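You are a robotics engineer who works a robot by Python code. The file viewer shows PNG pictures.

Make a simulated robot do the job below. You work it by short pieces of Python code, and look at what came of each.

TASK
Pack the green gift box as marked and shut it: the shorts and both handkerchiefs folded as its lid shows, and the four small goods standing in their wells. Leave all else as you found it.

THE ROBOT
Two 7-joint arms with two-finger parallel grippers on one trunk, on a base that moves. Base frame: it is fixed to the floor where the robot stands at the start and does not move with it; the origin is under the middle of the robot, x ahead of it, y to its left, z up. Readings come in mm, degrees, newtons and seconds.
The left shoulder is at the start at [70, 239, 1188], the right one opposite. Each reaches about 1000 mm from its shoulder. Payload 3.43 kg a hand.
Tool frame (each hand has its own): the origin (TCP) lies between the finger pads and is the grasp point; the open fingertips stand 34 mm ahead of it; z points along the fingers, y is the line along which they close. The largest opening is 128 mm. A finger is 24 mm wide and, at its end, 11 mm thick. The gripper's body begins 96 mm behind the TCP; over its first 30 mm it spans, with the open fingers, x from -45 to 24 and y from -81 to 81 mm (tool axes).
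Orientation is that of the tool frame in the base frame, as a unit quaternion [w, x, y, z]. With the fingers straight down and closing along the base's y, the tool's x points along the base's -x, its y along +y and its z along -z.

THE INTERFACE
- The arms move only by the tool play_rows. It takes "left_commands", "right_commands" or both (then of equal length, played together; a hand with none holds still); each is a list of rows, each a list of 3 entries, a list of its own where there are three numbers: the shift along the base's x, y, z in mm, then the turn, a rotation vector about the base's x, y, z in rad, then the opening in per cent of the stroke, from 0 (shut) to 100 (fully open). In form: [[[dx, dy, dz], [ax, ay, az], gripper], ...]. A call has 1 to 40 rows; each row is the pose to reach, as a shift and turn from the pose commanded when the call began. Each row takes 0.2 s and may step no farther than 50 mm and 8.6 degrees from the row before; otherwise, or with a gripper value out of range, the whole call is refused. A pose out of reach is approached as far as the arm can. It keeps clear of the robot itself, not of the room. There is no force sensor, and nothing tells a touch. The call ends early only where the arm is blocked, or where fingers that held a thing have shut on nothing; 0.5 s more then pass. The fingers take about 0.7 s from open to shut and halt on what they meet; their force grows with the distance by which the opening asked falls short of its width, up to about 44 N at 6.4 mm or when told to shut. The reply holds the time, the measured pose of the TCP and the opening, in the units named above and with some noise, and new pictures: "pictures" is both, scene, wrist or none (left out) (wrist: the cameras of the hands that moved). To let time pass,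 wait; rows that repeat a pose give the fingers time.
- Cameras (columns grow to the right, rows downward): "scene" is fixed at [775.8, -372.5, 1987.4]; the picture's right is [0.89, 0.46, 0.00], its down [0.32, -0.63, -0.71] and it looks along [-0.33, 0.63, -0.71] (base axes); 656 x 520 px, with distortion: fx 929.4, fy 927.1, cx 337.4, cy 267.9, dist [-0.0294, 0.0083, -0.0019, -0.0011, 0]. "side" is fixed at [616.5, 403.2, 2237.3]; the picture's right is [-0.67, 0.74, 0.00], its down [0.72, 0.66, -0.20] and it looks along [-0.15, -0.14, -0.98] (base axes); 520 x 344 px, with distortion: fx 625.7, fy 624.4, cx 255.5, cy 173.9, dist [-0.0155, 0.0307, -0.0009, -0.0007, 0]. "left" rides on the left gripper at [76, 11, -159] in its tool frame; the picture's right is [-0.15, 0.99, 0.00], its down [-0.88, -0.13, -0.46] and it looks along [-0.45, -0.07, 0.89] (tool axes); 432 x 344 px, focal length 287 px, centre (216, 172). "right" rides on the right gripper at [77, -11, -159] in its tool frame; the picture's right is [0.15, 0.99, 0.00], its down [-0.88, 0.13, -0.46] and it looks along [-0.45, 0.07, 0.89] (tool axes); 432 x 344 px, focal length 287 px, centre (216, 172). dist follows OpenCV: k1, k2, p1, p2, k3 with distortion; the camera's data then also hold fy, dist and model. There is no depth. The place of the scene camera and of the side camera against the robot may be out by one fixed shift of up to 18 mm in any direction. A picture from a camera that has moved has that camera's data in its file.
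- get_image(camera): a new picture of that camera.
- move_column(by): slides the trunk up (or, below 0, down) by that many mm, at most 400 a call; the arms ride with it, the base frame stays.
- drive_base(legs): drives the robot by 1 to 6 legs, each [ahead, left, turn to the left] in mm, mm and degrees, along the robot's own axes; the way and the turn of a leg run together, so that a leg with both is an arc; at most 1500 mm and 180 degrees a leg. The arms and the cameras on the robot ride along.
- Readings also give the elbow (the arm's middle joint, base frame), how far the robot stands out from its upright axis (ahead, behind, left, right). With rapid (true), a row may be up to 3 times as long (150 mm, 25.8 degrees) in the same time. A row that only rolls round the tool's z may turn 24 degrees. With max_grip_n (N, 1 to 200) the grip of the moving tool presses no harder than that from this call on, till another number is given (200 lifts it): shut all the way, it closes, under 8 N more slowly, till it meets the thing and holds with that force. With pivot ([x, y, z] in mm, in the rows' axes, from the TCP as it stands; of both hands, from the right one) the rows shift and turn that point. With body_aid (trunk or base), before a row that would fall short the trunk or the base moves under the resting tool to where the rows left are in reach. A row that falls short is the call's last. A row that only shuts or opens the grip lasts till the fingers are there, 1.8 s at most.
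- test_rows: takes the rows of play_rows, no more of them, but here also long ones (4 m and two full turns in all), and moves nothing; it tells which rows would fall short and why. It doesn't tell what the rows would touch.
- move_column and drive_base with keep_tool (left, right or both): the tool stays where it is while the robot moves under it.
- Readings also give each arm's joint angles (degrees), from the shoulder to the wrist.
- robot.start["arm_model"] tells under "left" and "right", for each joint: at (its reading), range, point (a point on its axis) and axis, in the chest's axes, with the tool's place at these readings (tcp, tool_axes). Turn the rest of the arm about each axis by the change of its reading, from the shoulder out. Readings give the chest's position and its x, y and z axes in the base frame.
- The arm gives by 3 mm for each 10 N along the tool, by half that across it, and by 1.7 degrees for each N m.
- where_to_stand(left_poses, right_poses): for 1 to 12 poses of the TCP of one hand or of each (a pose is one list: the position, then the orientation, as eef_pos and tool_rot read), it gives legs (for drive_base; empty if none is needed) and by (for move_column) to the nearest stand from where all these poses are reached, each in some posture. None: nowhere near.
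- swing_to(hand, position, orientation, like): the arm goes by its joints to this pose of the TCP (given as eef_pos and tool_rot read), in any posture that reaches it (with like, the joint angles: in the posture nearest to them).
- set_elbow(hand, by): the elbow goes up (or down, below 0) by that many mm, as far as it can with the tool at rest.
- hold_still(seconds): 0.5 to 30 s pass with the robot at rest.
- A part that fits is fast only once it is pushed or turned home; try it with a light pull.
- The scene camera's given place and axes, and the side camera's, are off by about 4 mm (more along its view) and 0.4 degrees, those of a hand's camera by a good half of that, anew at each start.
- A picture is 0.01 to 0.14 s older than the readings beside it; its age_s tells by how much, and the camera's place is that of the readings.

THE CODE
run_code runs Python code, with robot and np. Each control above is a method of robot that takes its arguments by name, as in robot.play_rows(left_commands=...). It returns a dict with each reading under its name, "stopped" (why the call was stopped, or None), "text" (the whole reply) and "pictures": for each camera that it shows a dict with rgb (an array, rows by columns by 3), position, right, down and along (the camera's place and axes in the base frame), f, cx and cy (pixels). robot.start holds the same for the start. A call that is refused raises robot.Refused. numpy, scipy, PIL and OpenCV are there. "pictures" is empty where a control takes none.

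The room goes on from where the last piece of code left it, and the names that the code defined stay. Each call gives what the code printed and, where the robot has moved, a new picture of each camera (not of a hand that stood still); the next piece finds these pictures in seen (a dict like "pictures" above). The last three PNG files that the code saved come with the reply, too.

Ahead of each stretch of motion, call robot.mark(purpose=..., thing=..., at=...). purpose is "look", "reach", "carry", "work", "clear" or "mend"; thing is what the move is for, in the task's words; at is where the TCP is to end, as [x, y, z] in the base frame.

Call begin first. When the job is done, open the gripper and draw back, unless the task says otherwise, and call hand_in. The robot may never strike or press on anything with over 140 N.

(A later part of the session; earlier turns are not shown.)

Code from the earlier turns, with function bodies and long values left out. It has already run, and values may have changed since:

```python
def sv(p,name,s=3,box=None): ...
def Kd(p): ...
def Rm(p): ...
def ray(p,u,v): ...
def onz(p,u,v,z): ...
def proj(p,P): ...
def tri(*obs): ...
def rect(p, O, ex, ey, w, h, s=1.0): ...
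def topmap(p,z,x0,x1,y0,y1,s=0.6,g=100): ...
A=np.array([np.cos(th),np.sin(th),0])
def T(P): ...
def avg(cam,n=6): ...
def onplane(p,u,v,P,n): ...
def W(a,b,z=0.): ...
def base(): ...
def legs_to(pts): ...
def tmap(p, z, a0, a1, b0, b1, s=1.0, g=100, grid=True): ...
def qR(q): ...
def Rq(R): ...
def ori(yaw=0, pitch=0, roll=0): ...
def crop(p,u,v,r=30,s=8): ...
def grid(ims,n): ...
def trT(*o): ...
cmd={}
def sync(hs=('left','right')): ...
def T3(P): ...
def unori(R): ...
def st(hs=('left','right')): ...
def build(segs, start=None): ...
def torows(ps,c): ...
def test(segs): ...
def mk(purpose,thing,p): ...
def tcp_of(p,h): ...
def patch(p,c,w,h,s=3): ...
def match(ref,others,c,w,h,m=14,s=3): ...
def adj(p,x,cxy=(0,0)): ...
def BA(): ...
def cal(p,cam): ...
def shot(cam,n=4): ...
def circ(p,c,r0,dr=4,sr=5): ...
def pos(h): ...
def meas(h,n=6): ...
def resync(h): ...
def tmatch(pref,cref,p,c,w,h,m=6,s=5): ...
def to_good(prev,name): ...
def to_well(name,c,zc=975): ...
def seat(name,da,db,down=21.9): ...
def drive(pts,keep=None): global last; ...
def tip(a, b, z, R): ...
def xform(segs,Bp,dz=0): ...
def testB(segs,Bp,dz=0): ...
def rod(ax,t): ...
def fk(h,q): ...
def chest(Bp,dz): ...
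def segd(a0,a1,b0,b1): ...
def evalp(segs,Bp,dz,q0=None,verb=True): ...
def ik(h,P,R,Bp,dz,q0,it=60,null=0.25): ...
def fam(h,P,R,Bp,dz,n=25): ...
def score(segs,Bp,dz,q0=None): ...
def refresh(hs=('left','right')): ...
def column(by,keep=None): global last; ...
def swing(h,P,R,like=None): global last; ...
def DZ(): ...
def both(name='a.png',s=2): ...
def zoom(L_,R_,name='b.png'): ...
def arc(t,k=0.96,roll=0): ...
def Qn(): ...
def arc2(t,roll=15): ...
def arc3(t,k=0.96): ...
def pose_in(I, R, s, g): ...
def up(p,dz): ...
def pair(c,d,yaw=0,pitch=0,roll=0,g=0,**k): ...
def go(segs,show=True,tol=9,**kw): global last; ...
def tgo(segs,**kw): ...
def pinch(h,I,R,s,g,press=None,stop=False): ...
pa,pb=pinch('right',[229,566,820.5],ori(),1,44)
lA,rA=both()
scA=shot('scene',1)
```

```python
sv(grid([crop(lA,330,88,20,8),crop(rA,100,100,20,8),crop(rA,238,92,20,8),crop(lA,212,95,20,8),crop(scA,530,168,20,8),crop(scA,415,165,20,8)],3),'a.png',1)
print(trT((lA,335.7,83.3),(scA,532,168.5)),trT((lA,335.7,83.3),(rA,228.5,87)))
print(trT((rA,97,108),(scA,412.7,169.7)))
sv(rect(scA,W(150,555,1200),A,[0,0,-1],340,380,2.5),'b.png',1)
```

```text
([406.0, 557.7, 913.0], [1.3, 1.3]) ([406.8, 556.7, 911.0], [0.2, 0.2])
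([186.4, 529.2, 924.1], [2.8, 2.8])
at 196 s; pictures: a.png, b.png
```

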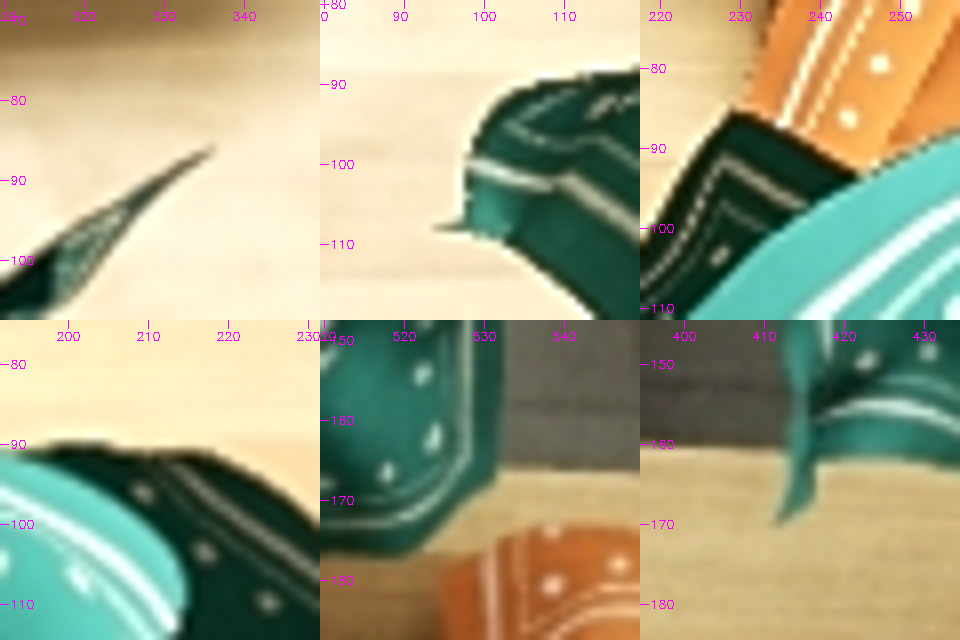

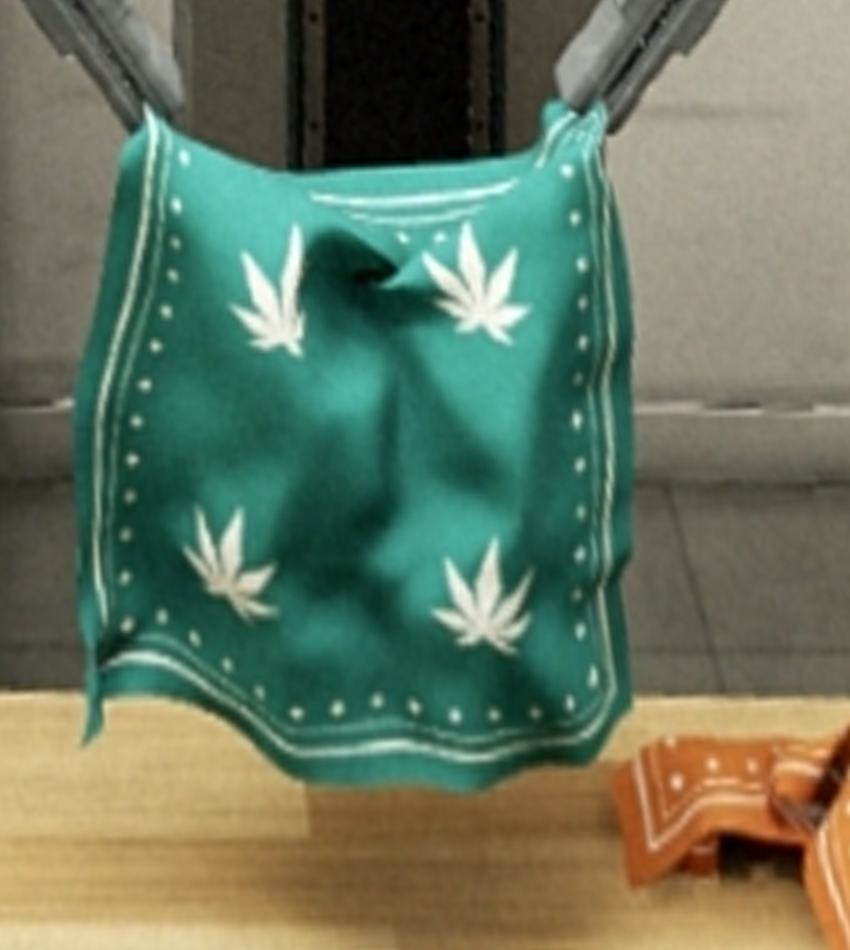

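```python
mk('carry','teal handkerchief',[985,580,1178])
tgo([pair([375,580,1150],196,0,0,40,v=25)])
lB,rB=shot('left',1),shot('right',1)
scA=shot('scene',1); sv(scA,'b.png',4,(416,0,656,230))
drive([(870,1025,-90)])
lA,rA=both()
```

```text
4 rows: every row is in reach
left pos [ 495.6  579.7 1175.6] ori [ 0.1  0.1 39.8] gap 1.8 err [ 0.7 -0.3 -0.4] 0.3 q [80.5, 52.8, -58.7, 129.9, -70.7, 72.8, -102.2] elb [ 943.  683. 1228.]
right pos [ 255.4  579.8 1176. ] ori [  0.1   0.2 -39.9] gap 2.1 err [ 0.3 -0.2 -0. ] 0.3 q [87.0, 56.0, -67.2, 130.0, -68.2, 67.8, -105.2] elb [-198.  695. 1256.]
t 197.7 stopped None chest z 1257.3
base [ 875.8 1022.5  -89.7] None
at 202 s; pictures: scene, right, left, side, b.png, a.png
```

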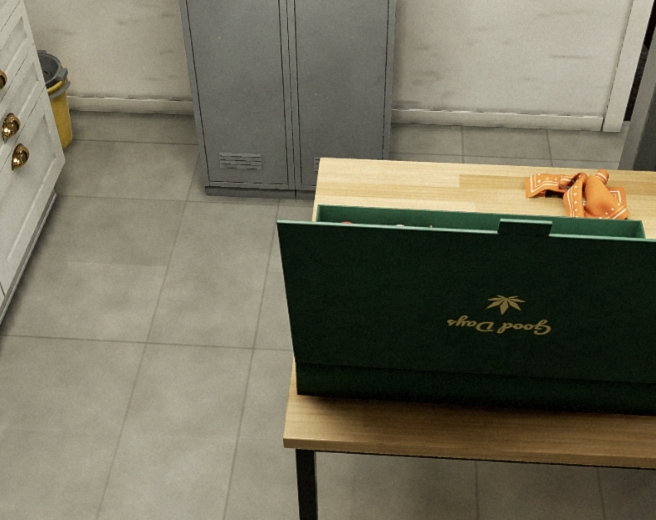

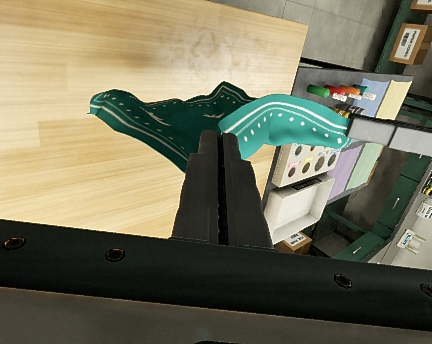

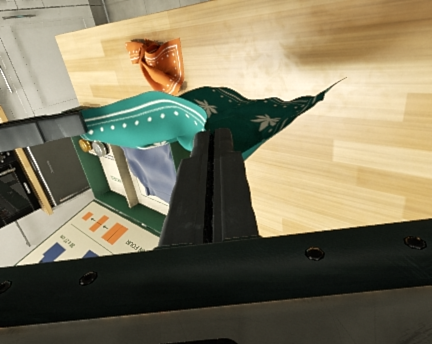

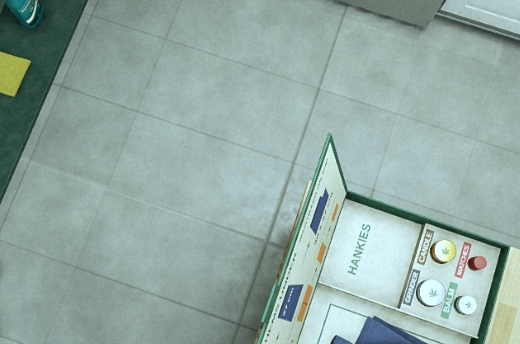

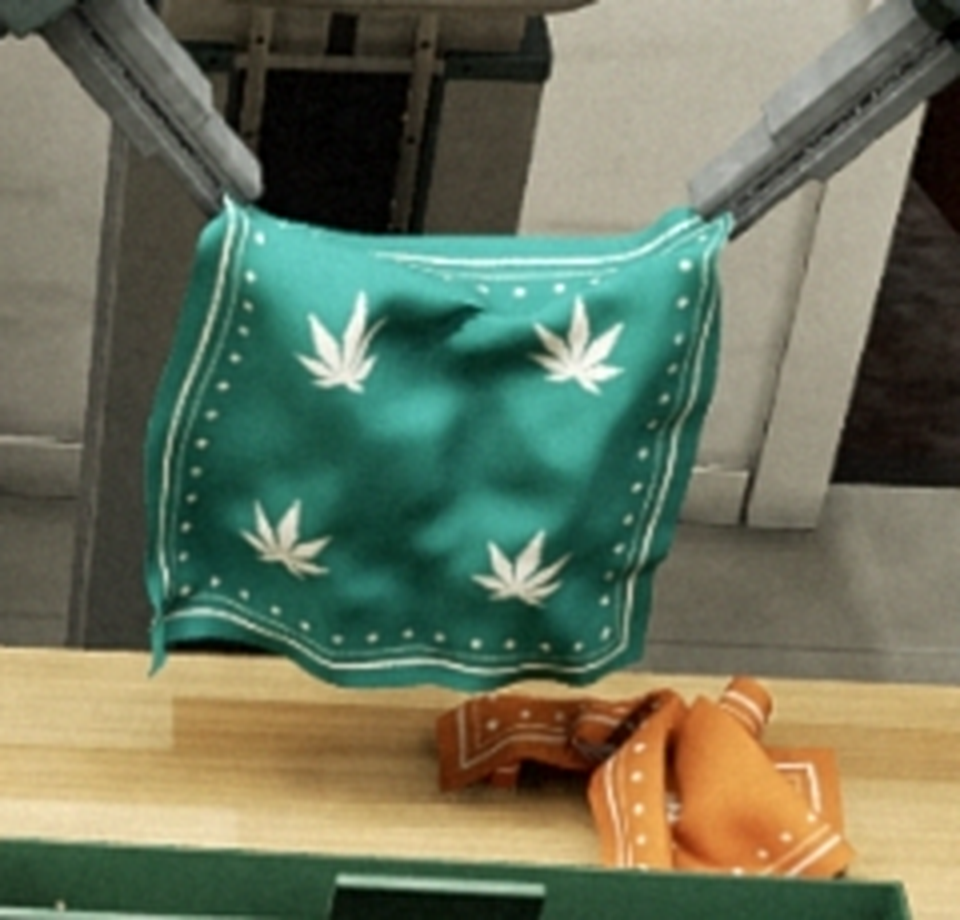

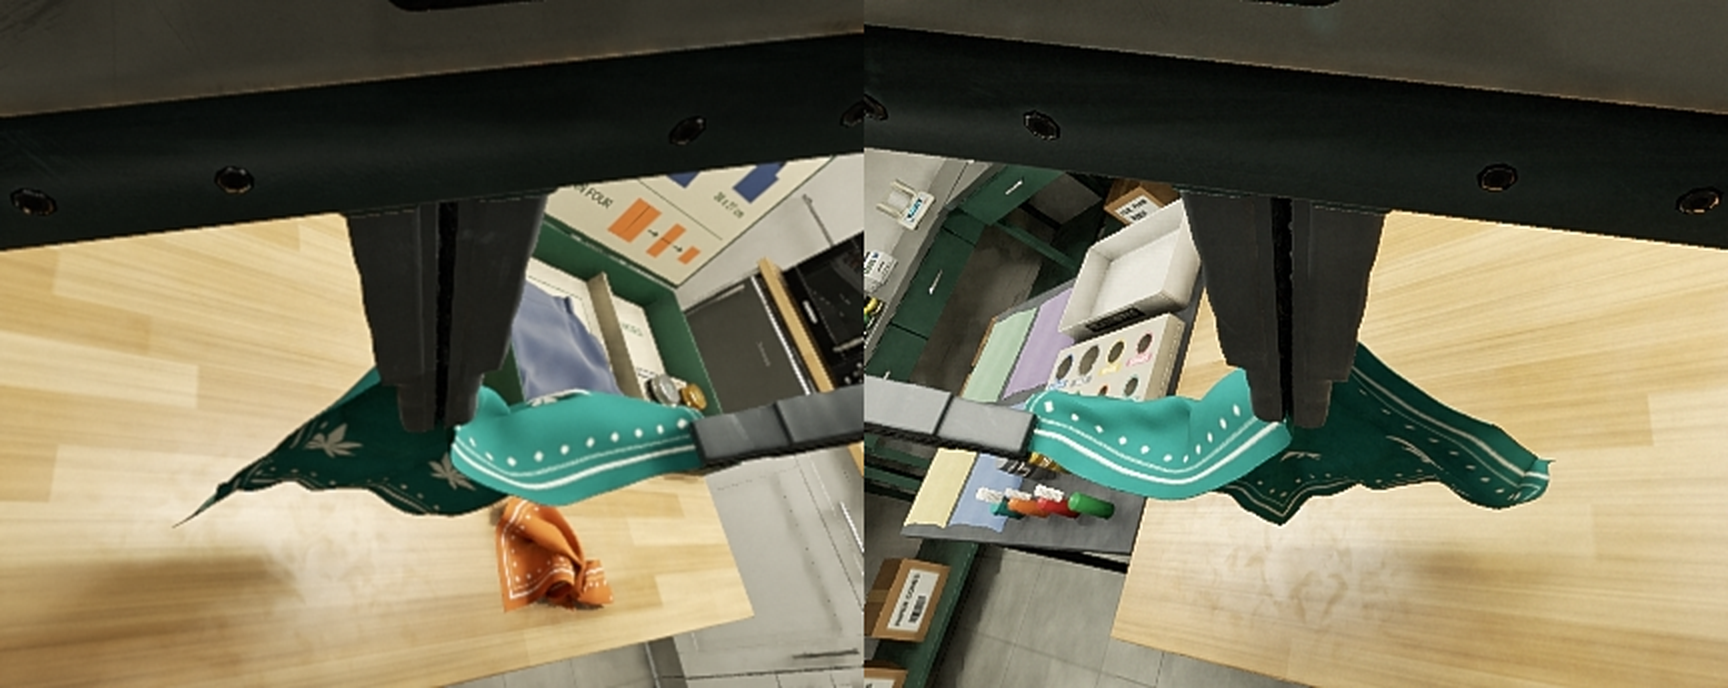

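```python
ac=875
sg=[pair([ac,595,1085],206,0,-20,40,v=30),pair([ac,585,1058],206,0,-22,40,v=20),pair([ac,540,1025],206,0,-25,40,v=20),pair([ac,470,970],206,0,-28,38,v=22),pair([ac,400,938],206,0,-30,35,v=22),pair([ac,350,930],206,0,-30,35,v=20)]
mk('work','teal handkerchief',sg[-1]['l'][0])
tgo(sg)
lA,rA=both()
sv(np.hstack([tmap(lA,822,700,1050,280,600,2.3,20),tmap(rA,822,700,1050,280,600,2.3,20)]),'b.png',1)
```

```text
20 rows: every row is in reach
left pos [996.7 336.9 954.4] ori [ -0.  -30.1  34.9] gap 1.8 err [-0.8  0.8  0.3] 0.2 q [72.0, 22.7, -70.4, 51.6, -66.4, 95.8, -142.2] elb [1253.  562. 1143.]
right pos [752.1 336.  954.1] ori [  0.3 -29.8 -35.3] gap 2.1 err [-0.4 -0.  -0. ] 0.4 q [74.6, 23.8, -77.4, 51.6, -60.8, 93.1, -144.3] elb [ 493.  559. 1157.]
t 206.7 stopped None chest z 1257.5
at 207 s; pictures: scene, right, left, side, a.png, b.png
```

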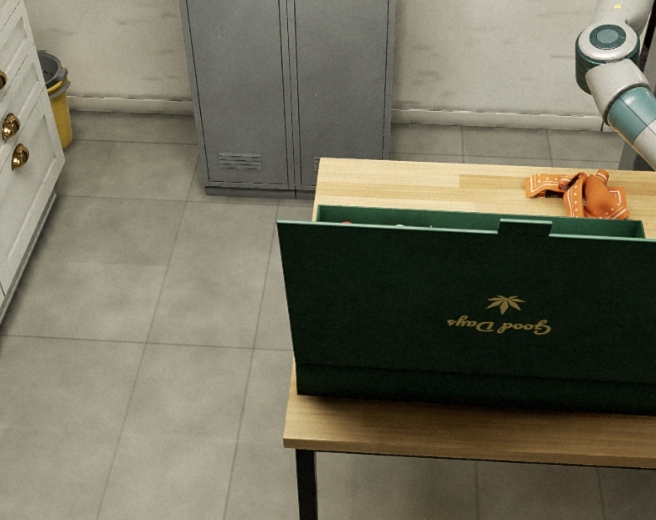

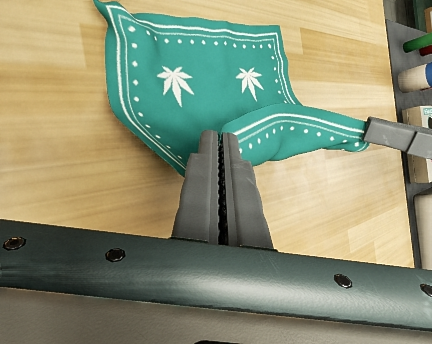

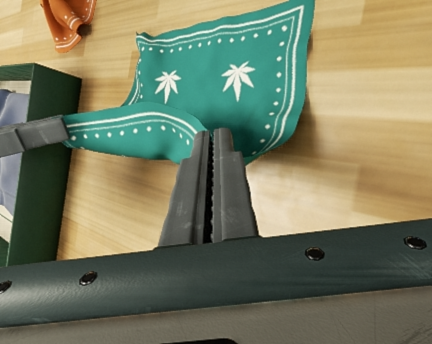

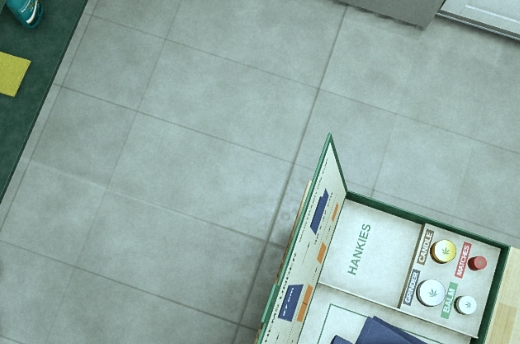

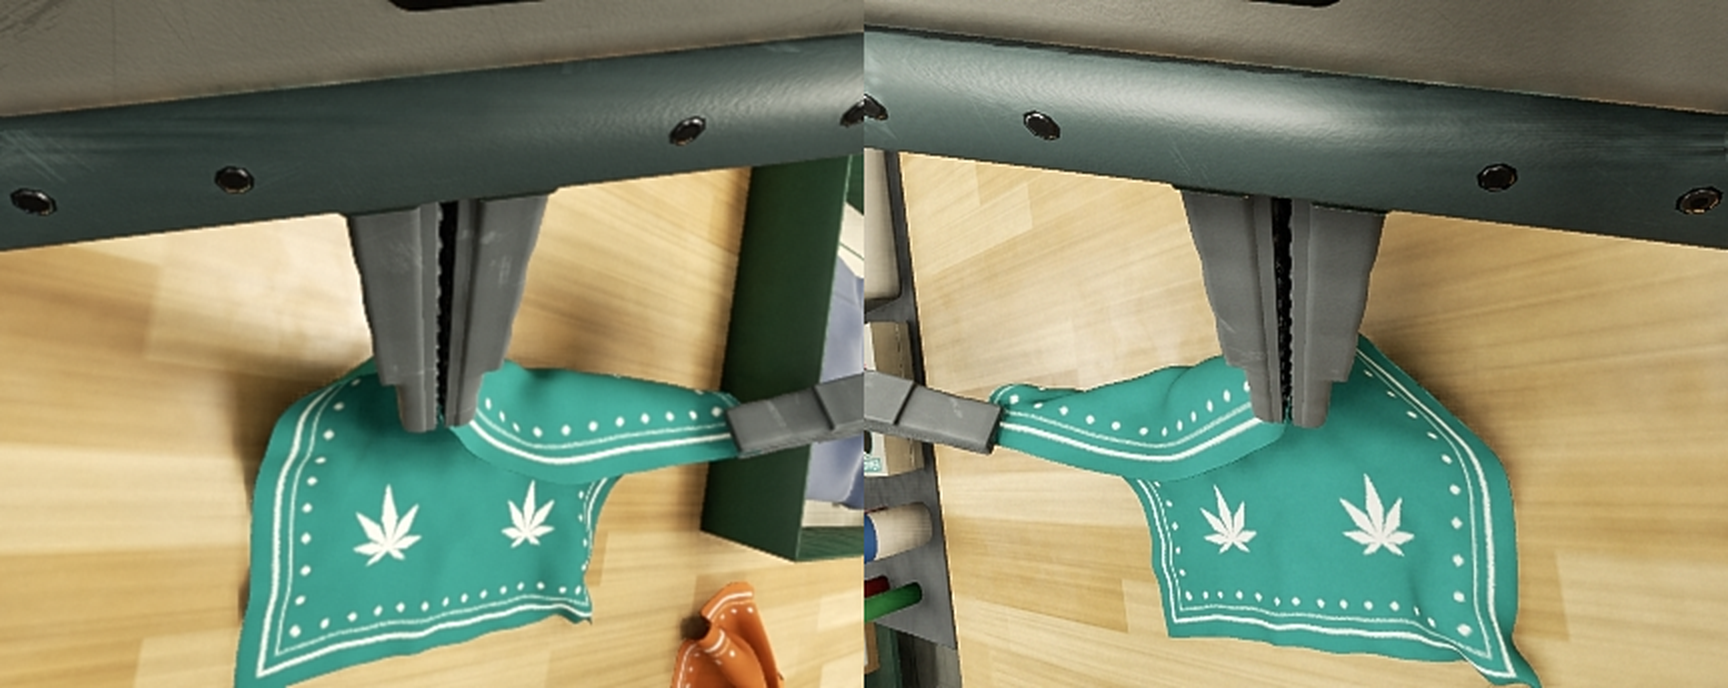

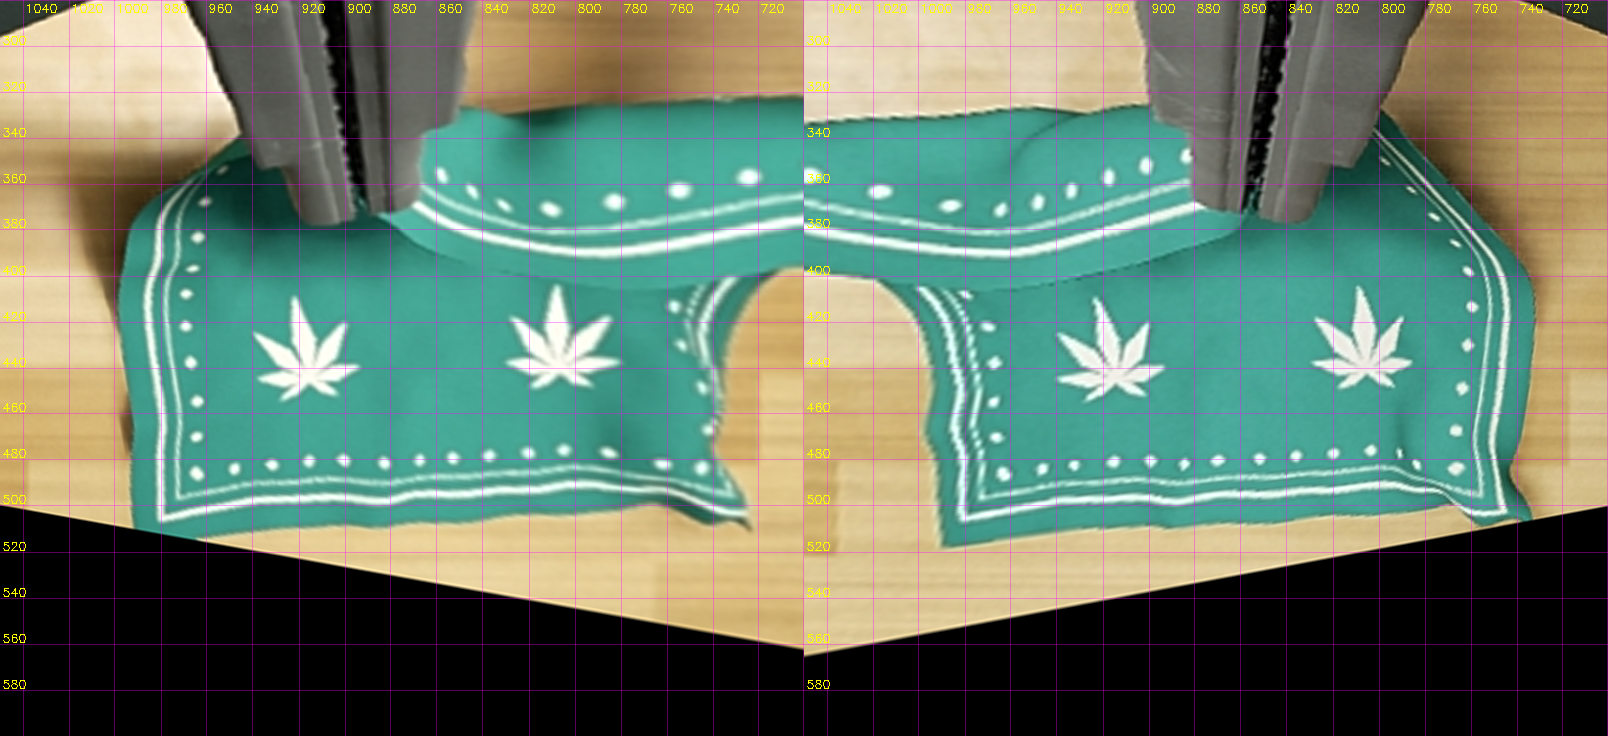

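```python
refresh(); st()
lA,rA=both()
s=shot('scene',1); d=shot('side',1)
sv(s['rgb'],'s.png',2)
sv(d['rgb'],'d.png',2)
import inspect
```

```text
left pos [996.7 336.9 954.4] ori [ -0.  -30.1  34.9] gap 1.8 err [-0.   0.4 -0.2] 0.0 q [72.0, 22.7, -70.4, 51.6, -66.4, 95.8, -142.2] elb [1253.  562. 1143.]
right pos [752.1 336.  954.1] ori [  0.3 -29.8 -35.3] gap 2.1 err [ 0.1 -0.4 -0.3] 0.0 q [74.6, 23.8, -77.4, 51.6, -60.8, 93.1, -144.3] elb [ 493.  559. 1157.]
t 206.7 stopped None chest z 1257.5
at 207 s; pictures: a.png, s.png, d.png
```

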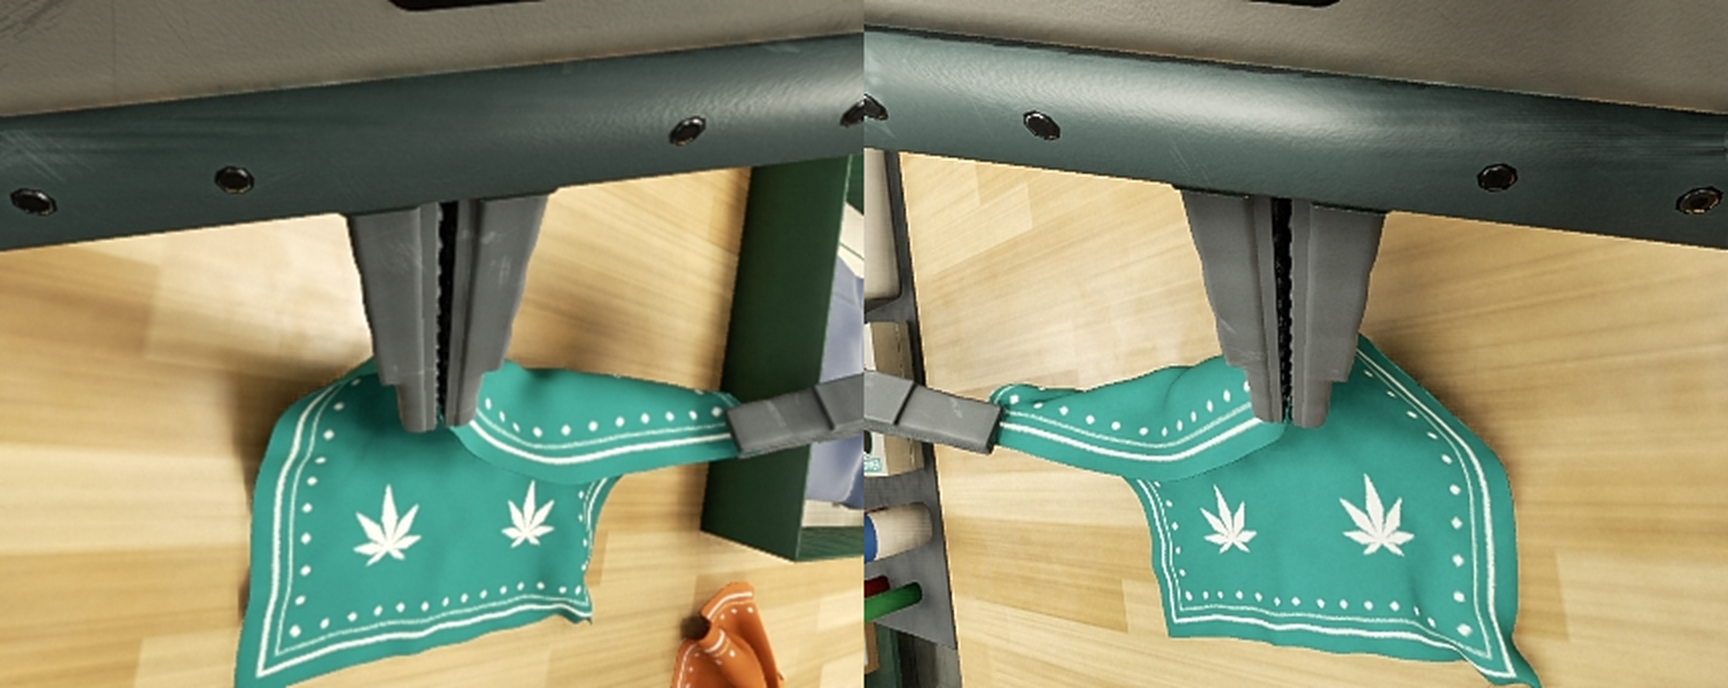

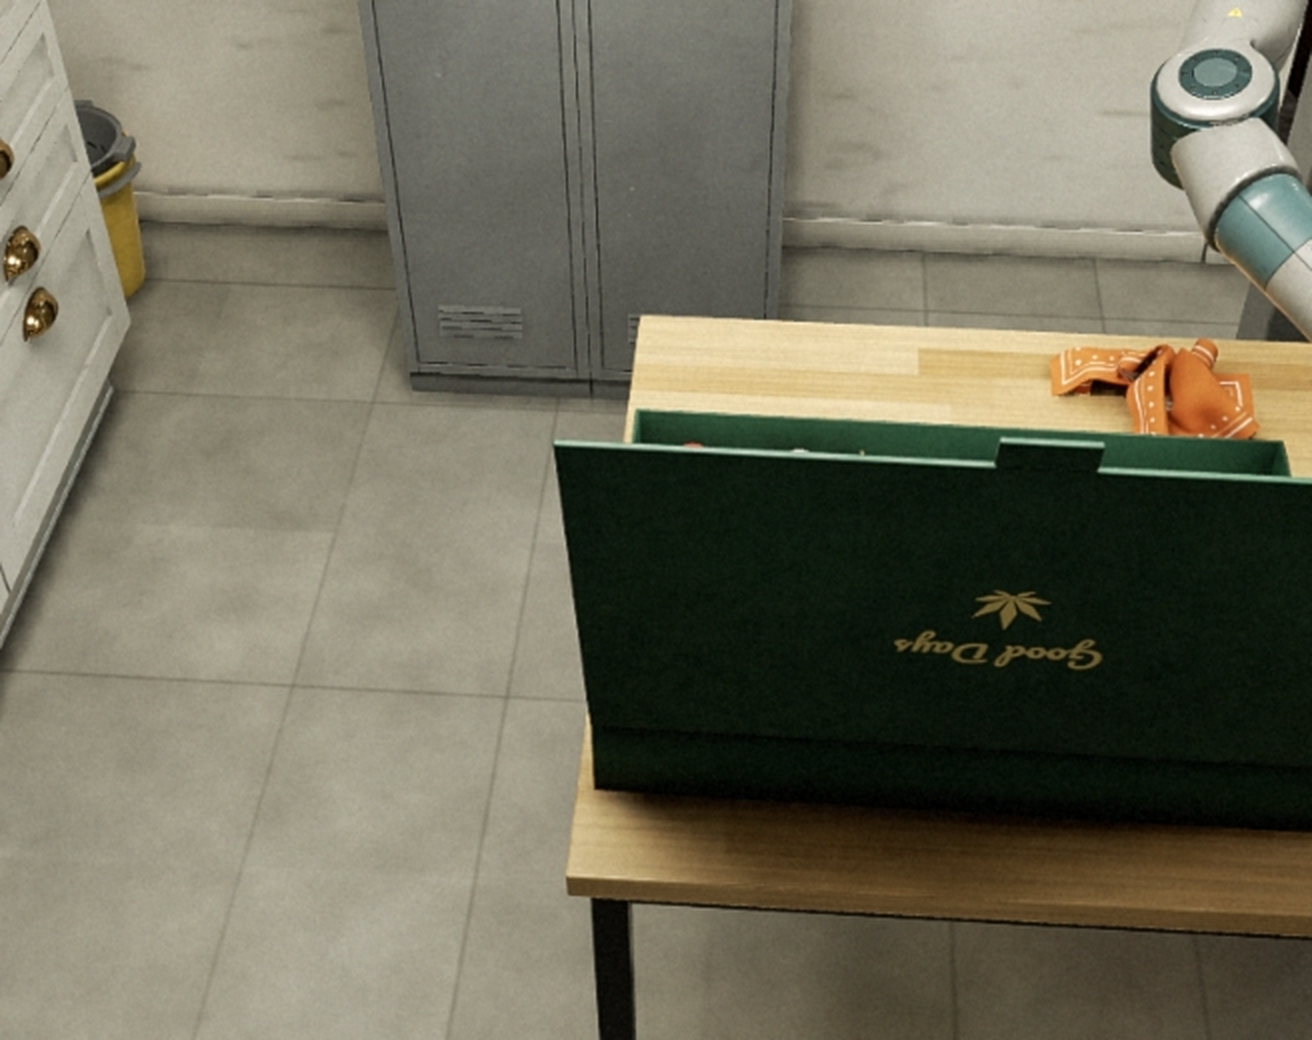

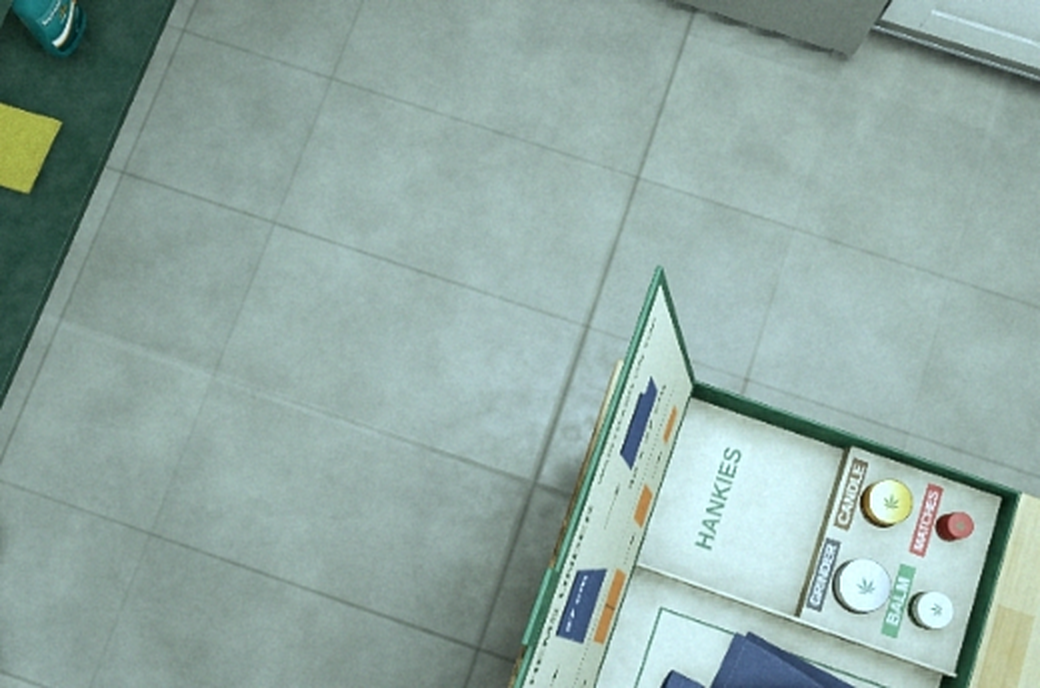

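```python
zoom(lA,rA,'b.png')
import os
print(sorted(os.listdir('.')))
def arc2(rolls,d=200):
    segs=[]
    for (b,z,p,r,a) in zip([385,425,462,488],[936,925,900,865],[-25,-18,-10,-3],rolls,[872,868,865,863]):
        segs.append(pair([a,b,z],d,0,p,r,v=22))
    return segs
for rl in ([30,25,20,15],[35,35,35,35],[25,15,8,5]):
    sg=arc2(rl)+[pair([863,500,828],198,0,0,rl[-1],v=15)]
    print(rl); test(sg)
```

```text
['.link', '.mark', '.new', '.shown', 'a.png', 'b.png', 'c.png', 'd.png', 'now.json', 'pics', 'printed.txt', 's.png']
[30, 25, 20, 15]
14 rows: every row is in reach
[35, 35, 35, 35]
14 rows: every row is in reach
[25, 15, 8, 5]
14 rows: every row is in reach
at 207 s; pictures: scene, side, b.png
```

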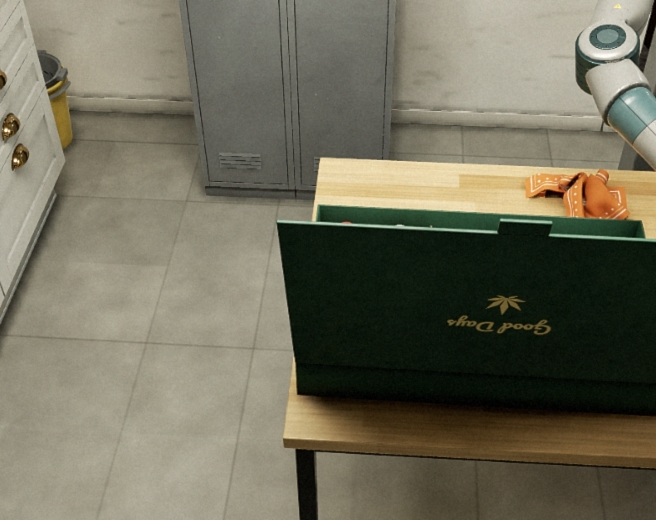

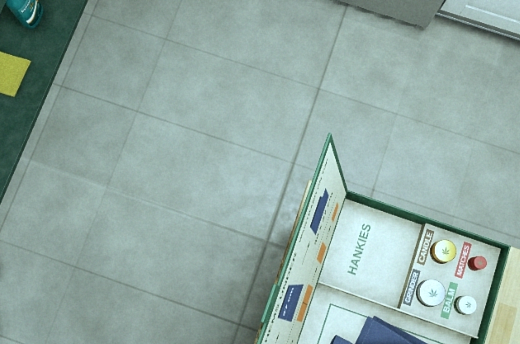

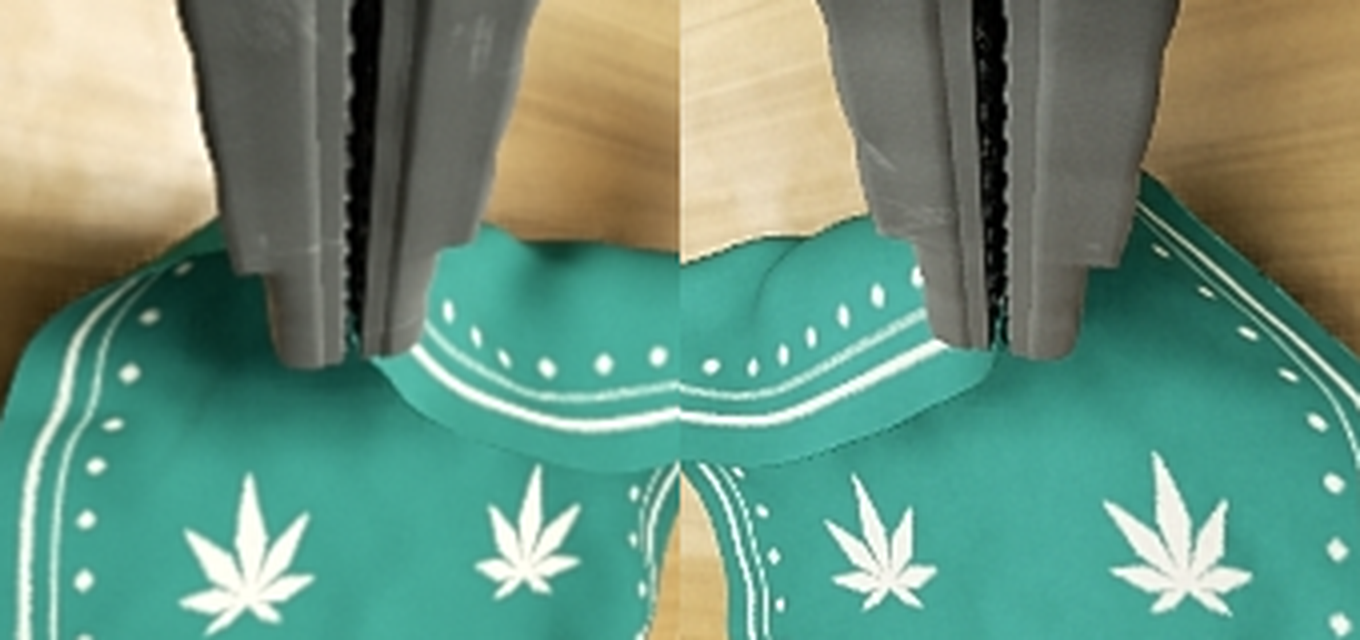

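```python
mk('work','teal handkerchief',[863,490,890])
segs=[pair([a,b,z],210,0,p,r,v=22) for (a,b,z,p,r) in zip([872,868,865,864],[385,425,460,482],[935,924,900,868],[-25,-18,-10,-4],[32,28,24,20])]
tgo(segs)
lA,rA=both()
sv(np.hstack([tmap(p,822,680,1050,330,580,2.0,50) for p in (lA,rA)]),'b.png',1)
```

```text
10 rows: every row is in reach
left pos [980.6 480.5 899.2] ori [ 0.2 -3.7 20.3] gap 1.8 err [-0.   0.7 -0.7] 0.4 q [67.0, 39.4, -80.0, 109.0, -97.2, 73.6, -112.8] elb [1363.  626. 1126.]
right pos [747.7 478.5 899.1] ori [ -0.   -4.2 -19.8] gap 1.8 err [ 0.3 -1.3 -0.8] 0.3 q [72.6, 42.4, -87.4, 108.8, -93.2, 68.9, -115.2] elb [ 373.  628. 1158.]
t 209.9 stopped None chest z 1257.9
at 210 s; pictures: scene, right, left, side, a.png, b.png
```

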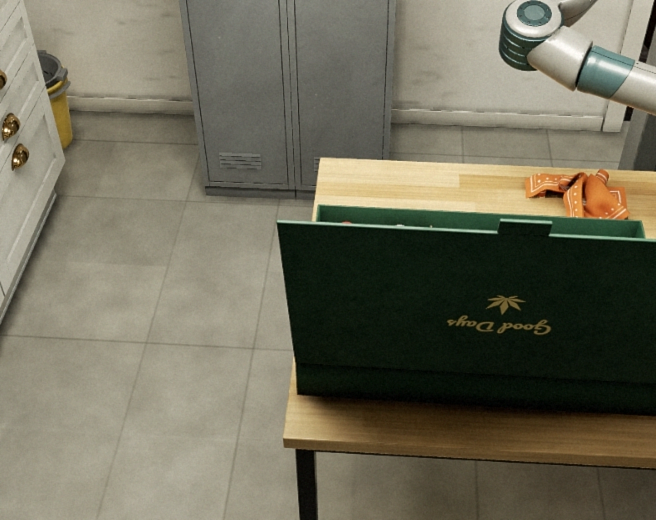

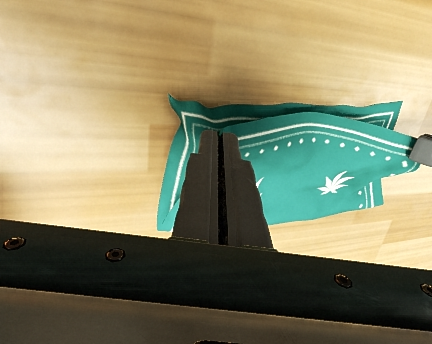

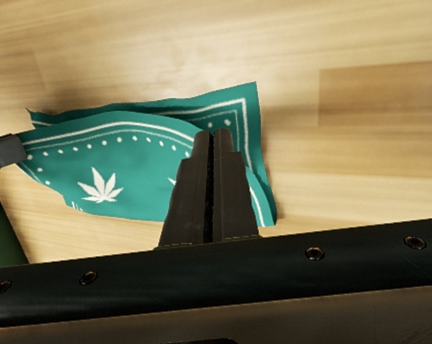

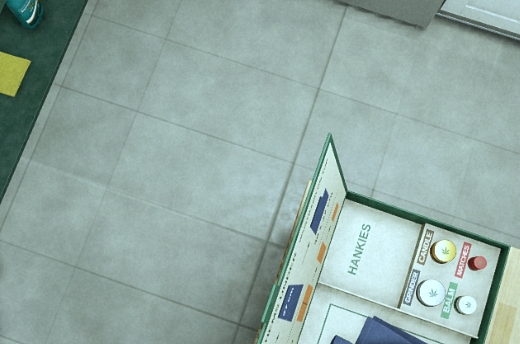

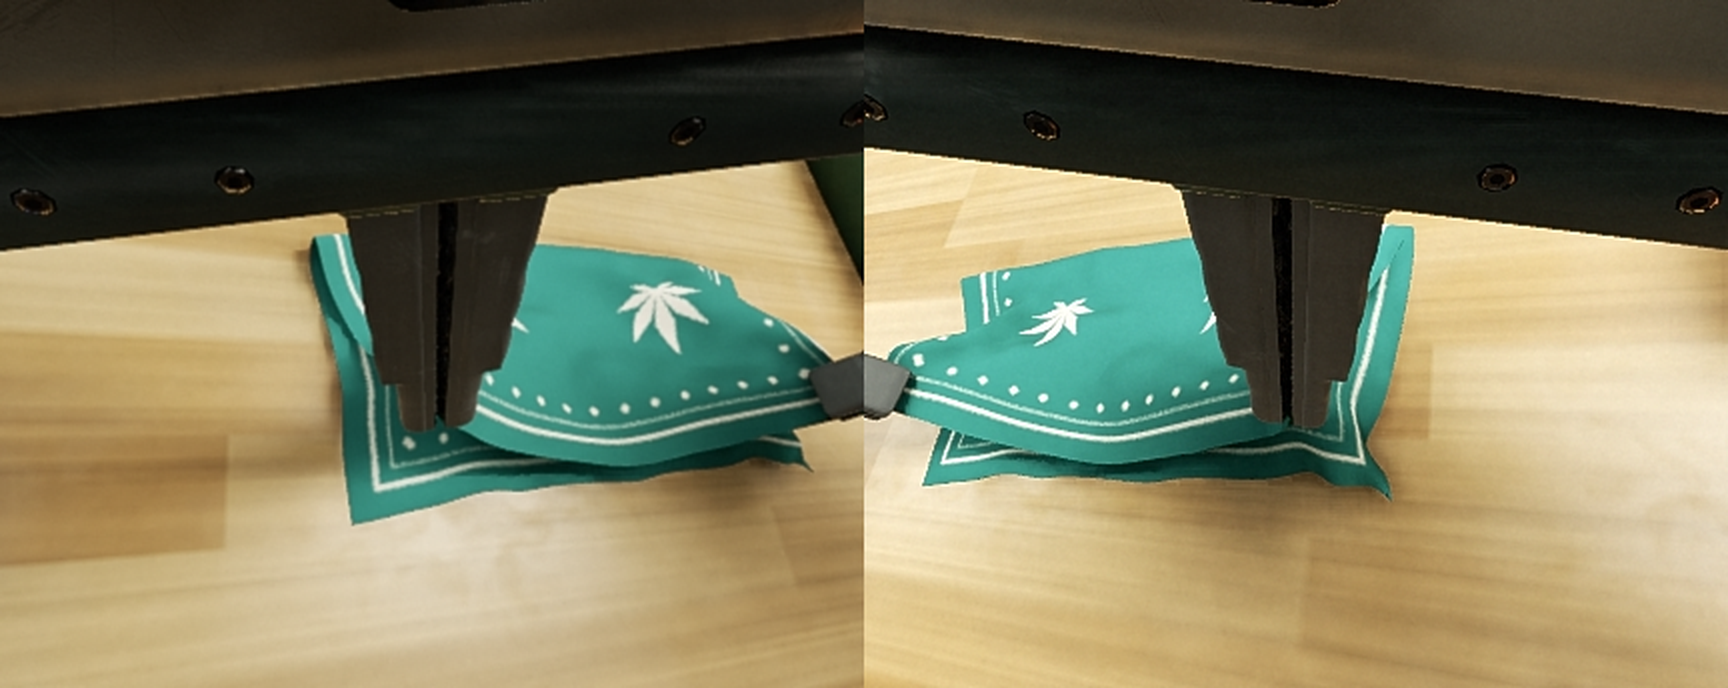

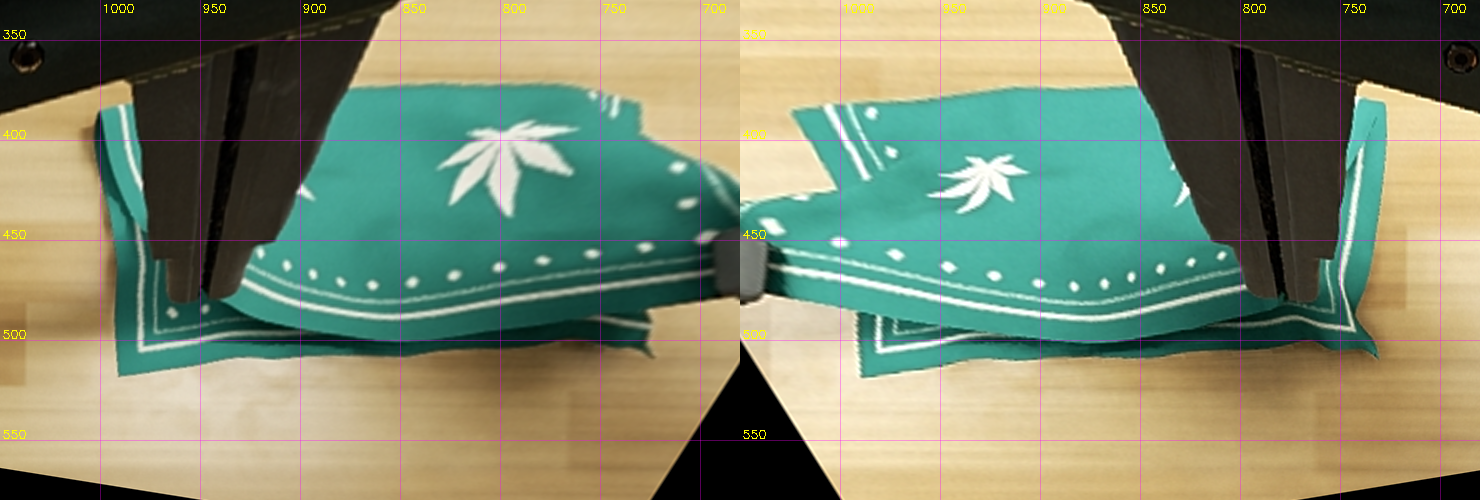

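```python
mk('work','teal handkerchief',[863,498,860])
Rl=ori(0,0,15);Rr=ori(0,0,-15)
segs=[dict(l=(tip(971,497,845,Rl),Rl,0),r=(tip(756,490,845,Rr),Rr,0),v=14),
      dict(l=(tip(971,503,830,Rl),Rl,0),r=(tip(755,494,830,Rr),Rr,0),v=9)]
tgo(segs)
lA,rA=both()
sv(np.hstack([tmap(p,824,680,1050,330,580,2.0,50) for p in (lA,rA)]),'b.png',1)
```

```text
4 rows: every row is in reach
left pos [979.8 503.9 861.8] ori [ 0.1  0.2 15.4] gap 1.8 err [-0.   0.9 -1. ] 0.5 q [64.9, 38.7, -83.9, 113.9, -107.9, 73.9, -106.2] elb [1358.  629. 1110.]
right pos [746.4 493.6 862.2] ori [ -0.2  -0.3 -15.1] gap 1.8 err [ 0.2 -0.4 -0.6] 0.4 q [71.5, 41.5, -92.0, 112.4, -103.5, 67.9, -108.6] elb [ 378.  627. 1148.]
t 211.2 stopped None chest z 1257.4
at 211 s; pictures: scene, right, left, side, a.png, b.png
```

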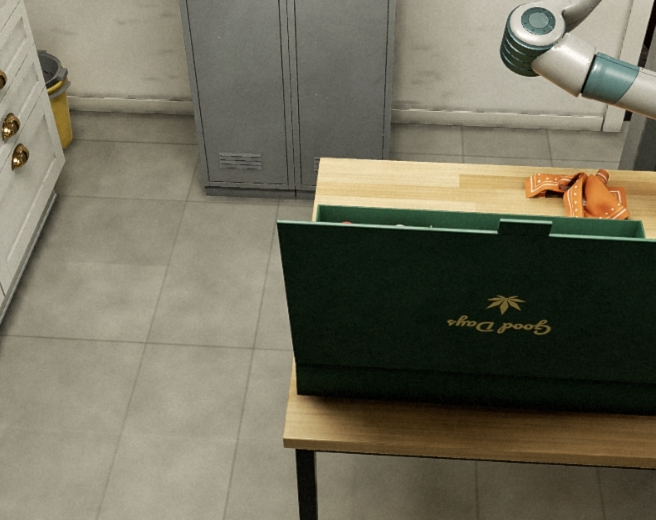

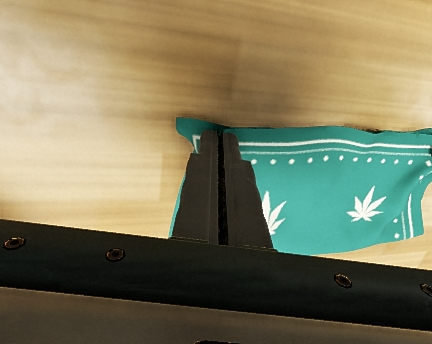

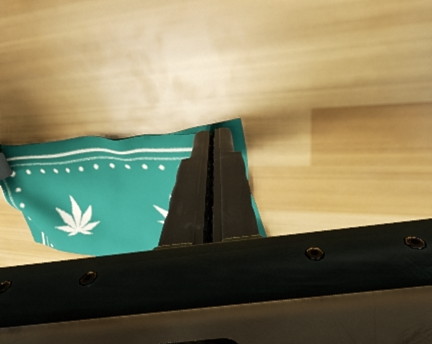

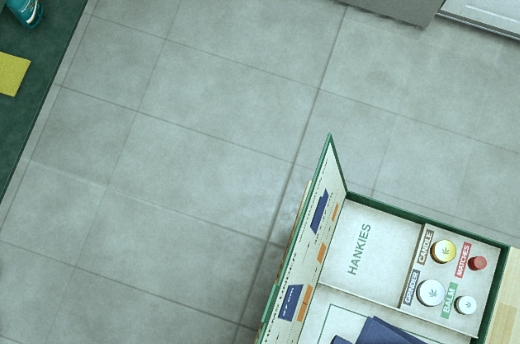

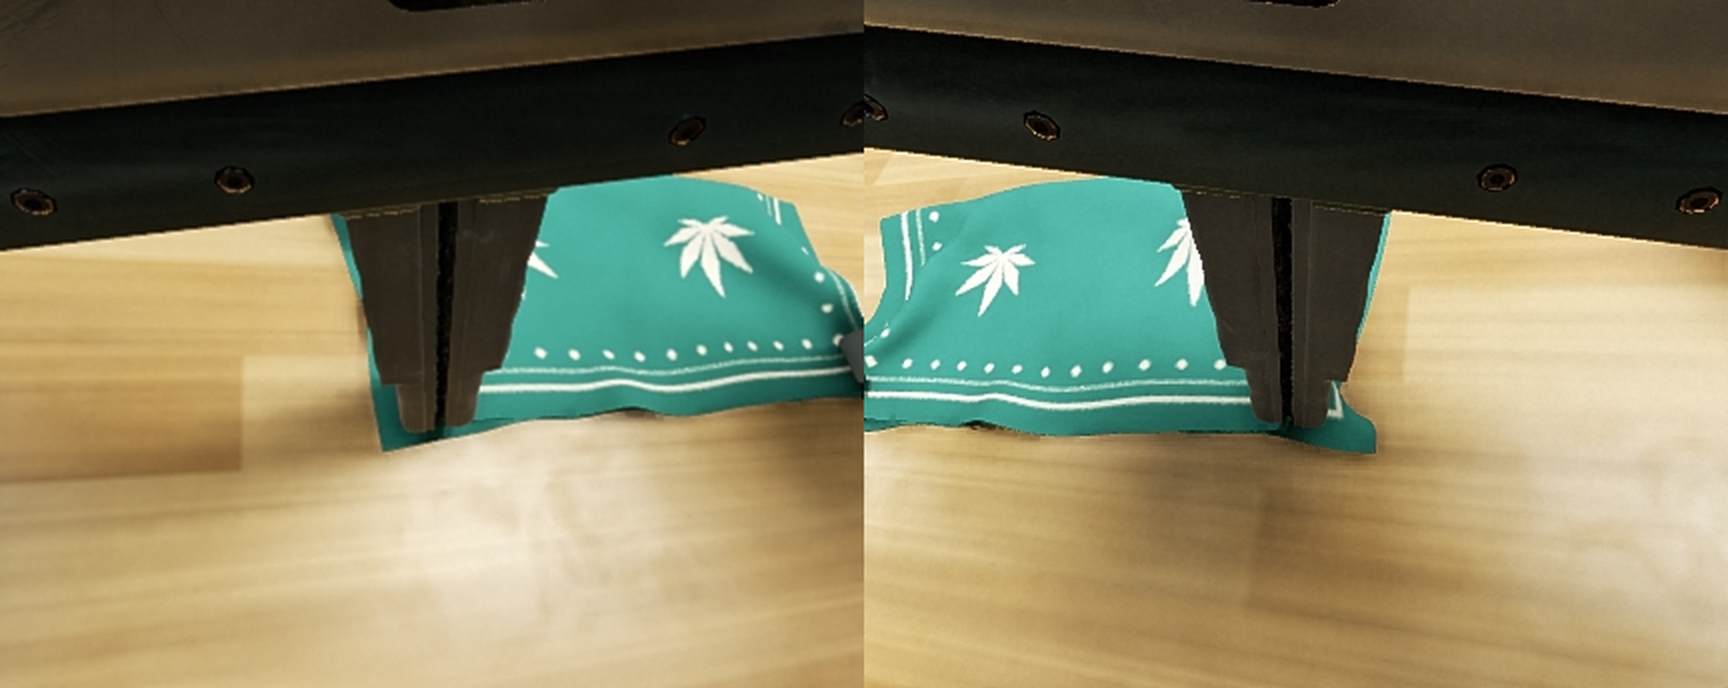

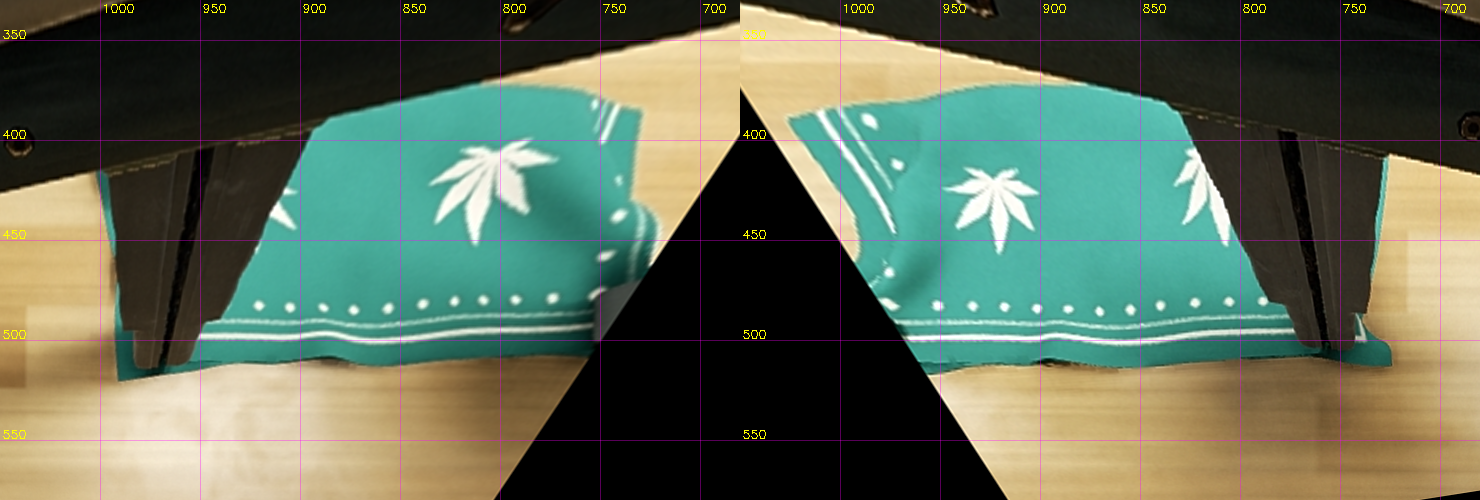

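```python
mk('clear','teal handkerchief',[863,490,930])
Rl=ori(0,0,8);Rr=ori(0,0,-8)
pl=pose_in([970,503,829],Rl,-1,22); pr=pose_in([756,494,829],Rr,+1,22)
go([dict(l=pl,r=pr,n=3)])
l0,r0=both('c.png')
go([dict(l=up(pl,25),r=up(pr,25),v=12),dict(l=(tip(985,470,915,ori(0,0,5)),ori(0,0,5),40),r=(tip(745,470,915,ori(0,0,-8)),ori(0,0,-8),22),v=25)])
lA,rA=both()
sv(np.hstack([tmap(p,824,680,1050,330,580,2.0,50) for p in (lA,rA)]),'b.png',1)
```

```text
left pos [986.1 502.9 860.4] ori [ 0.1 -0.   8.4] gap 21.9 err [ 0.5 -0.1 -0.7] 0.4 q [67.2, 35.9, -86.2, 113.1, -109.1, 80.2, -103.2] elb [1341.  614. 1118.]
right pos [740.4 492.8 861.1] ori [-0.3 -0.  -7.9] gap 21.9 err [ 0.1 -1.2 -0. ] 0.3 q [73.6, 38.7, -94.1, 112.3, -105.7, 74.0, -104.8] elb [ 394.  612. 1155.]
t 212.1 stopped None chest z 1257.3
left pos [988.2 470.4 948.5] ori [0.2 0.3 5.1] gap 39.8 err [ 0.2  0.4 -0.4] 0.4 q [76.0, 33.9, -82.7, 111.1, -100.3, 88.5, -103.7] elb [1328.  589. 1171.]
right pos [740.5 469.4 948.2] ori [-0.3 -0.  -7.9] gap 21.9 err [ 0.3 -0.6 -0.5] 0.3 q [80.9, 38.7, -89.5, 112.1, -96.5, 80.2, -106.4] elb [ 395.  601. 1202.]
t 213.8 stopped None chest z 1257.3
at 214 s; pictures: scene, right, left, side, c.png, a.png, b.png
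```

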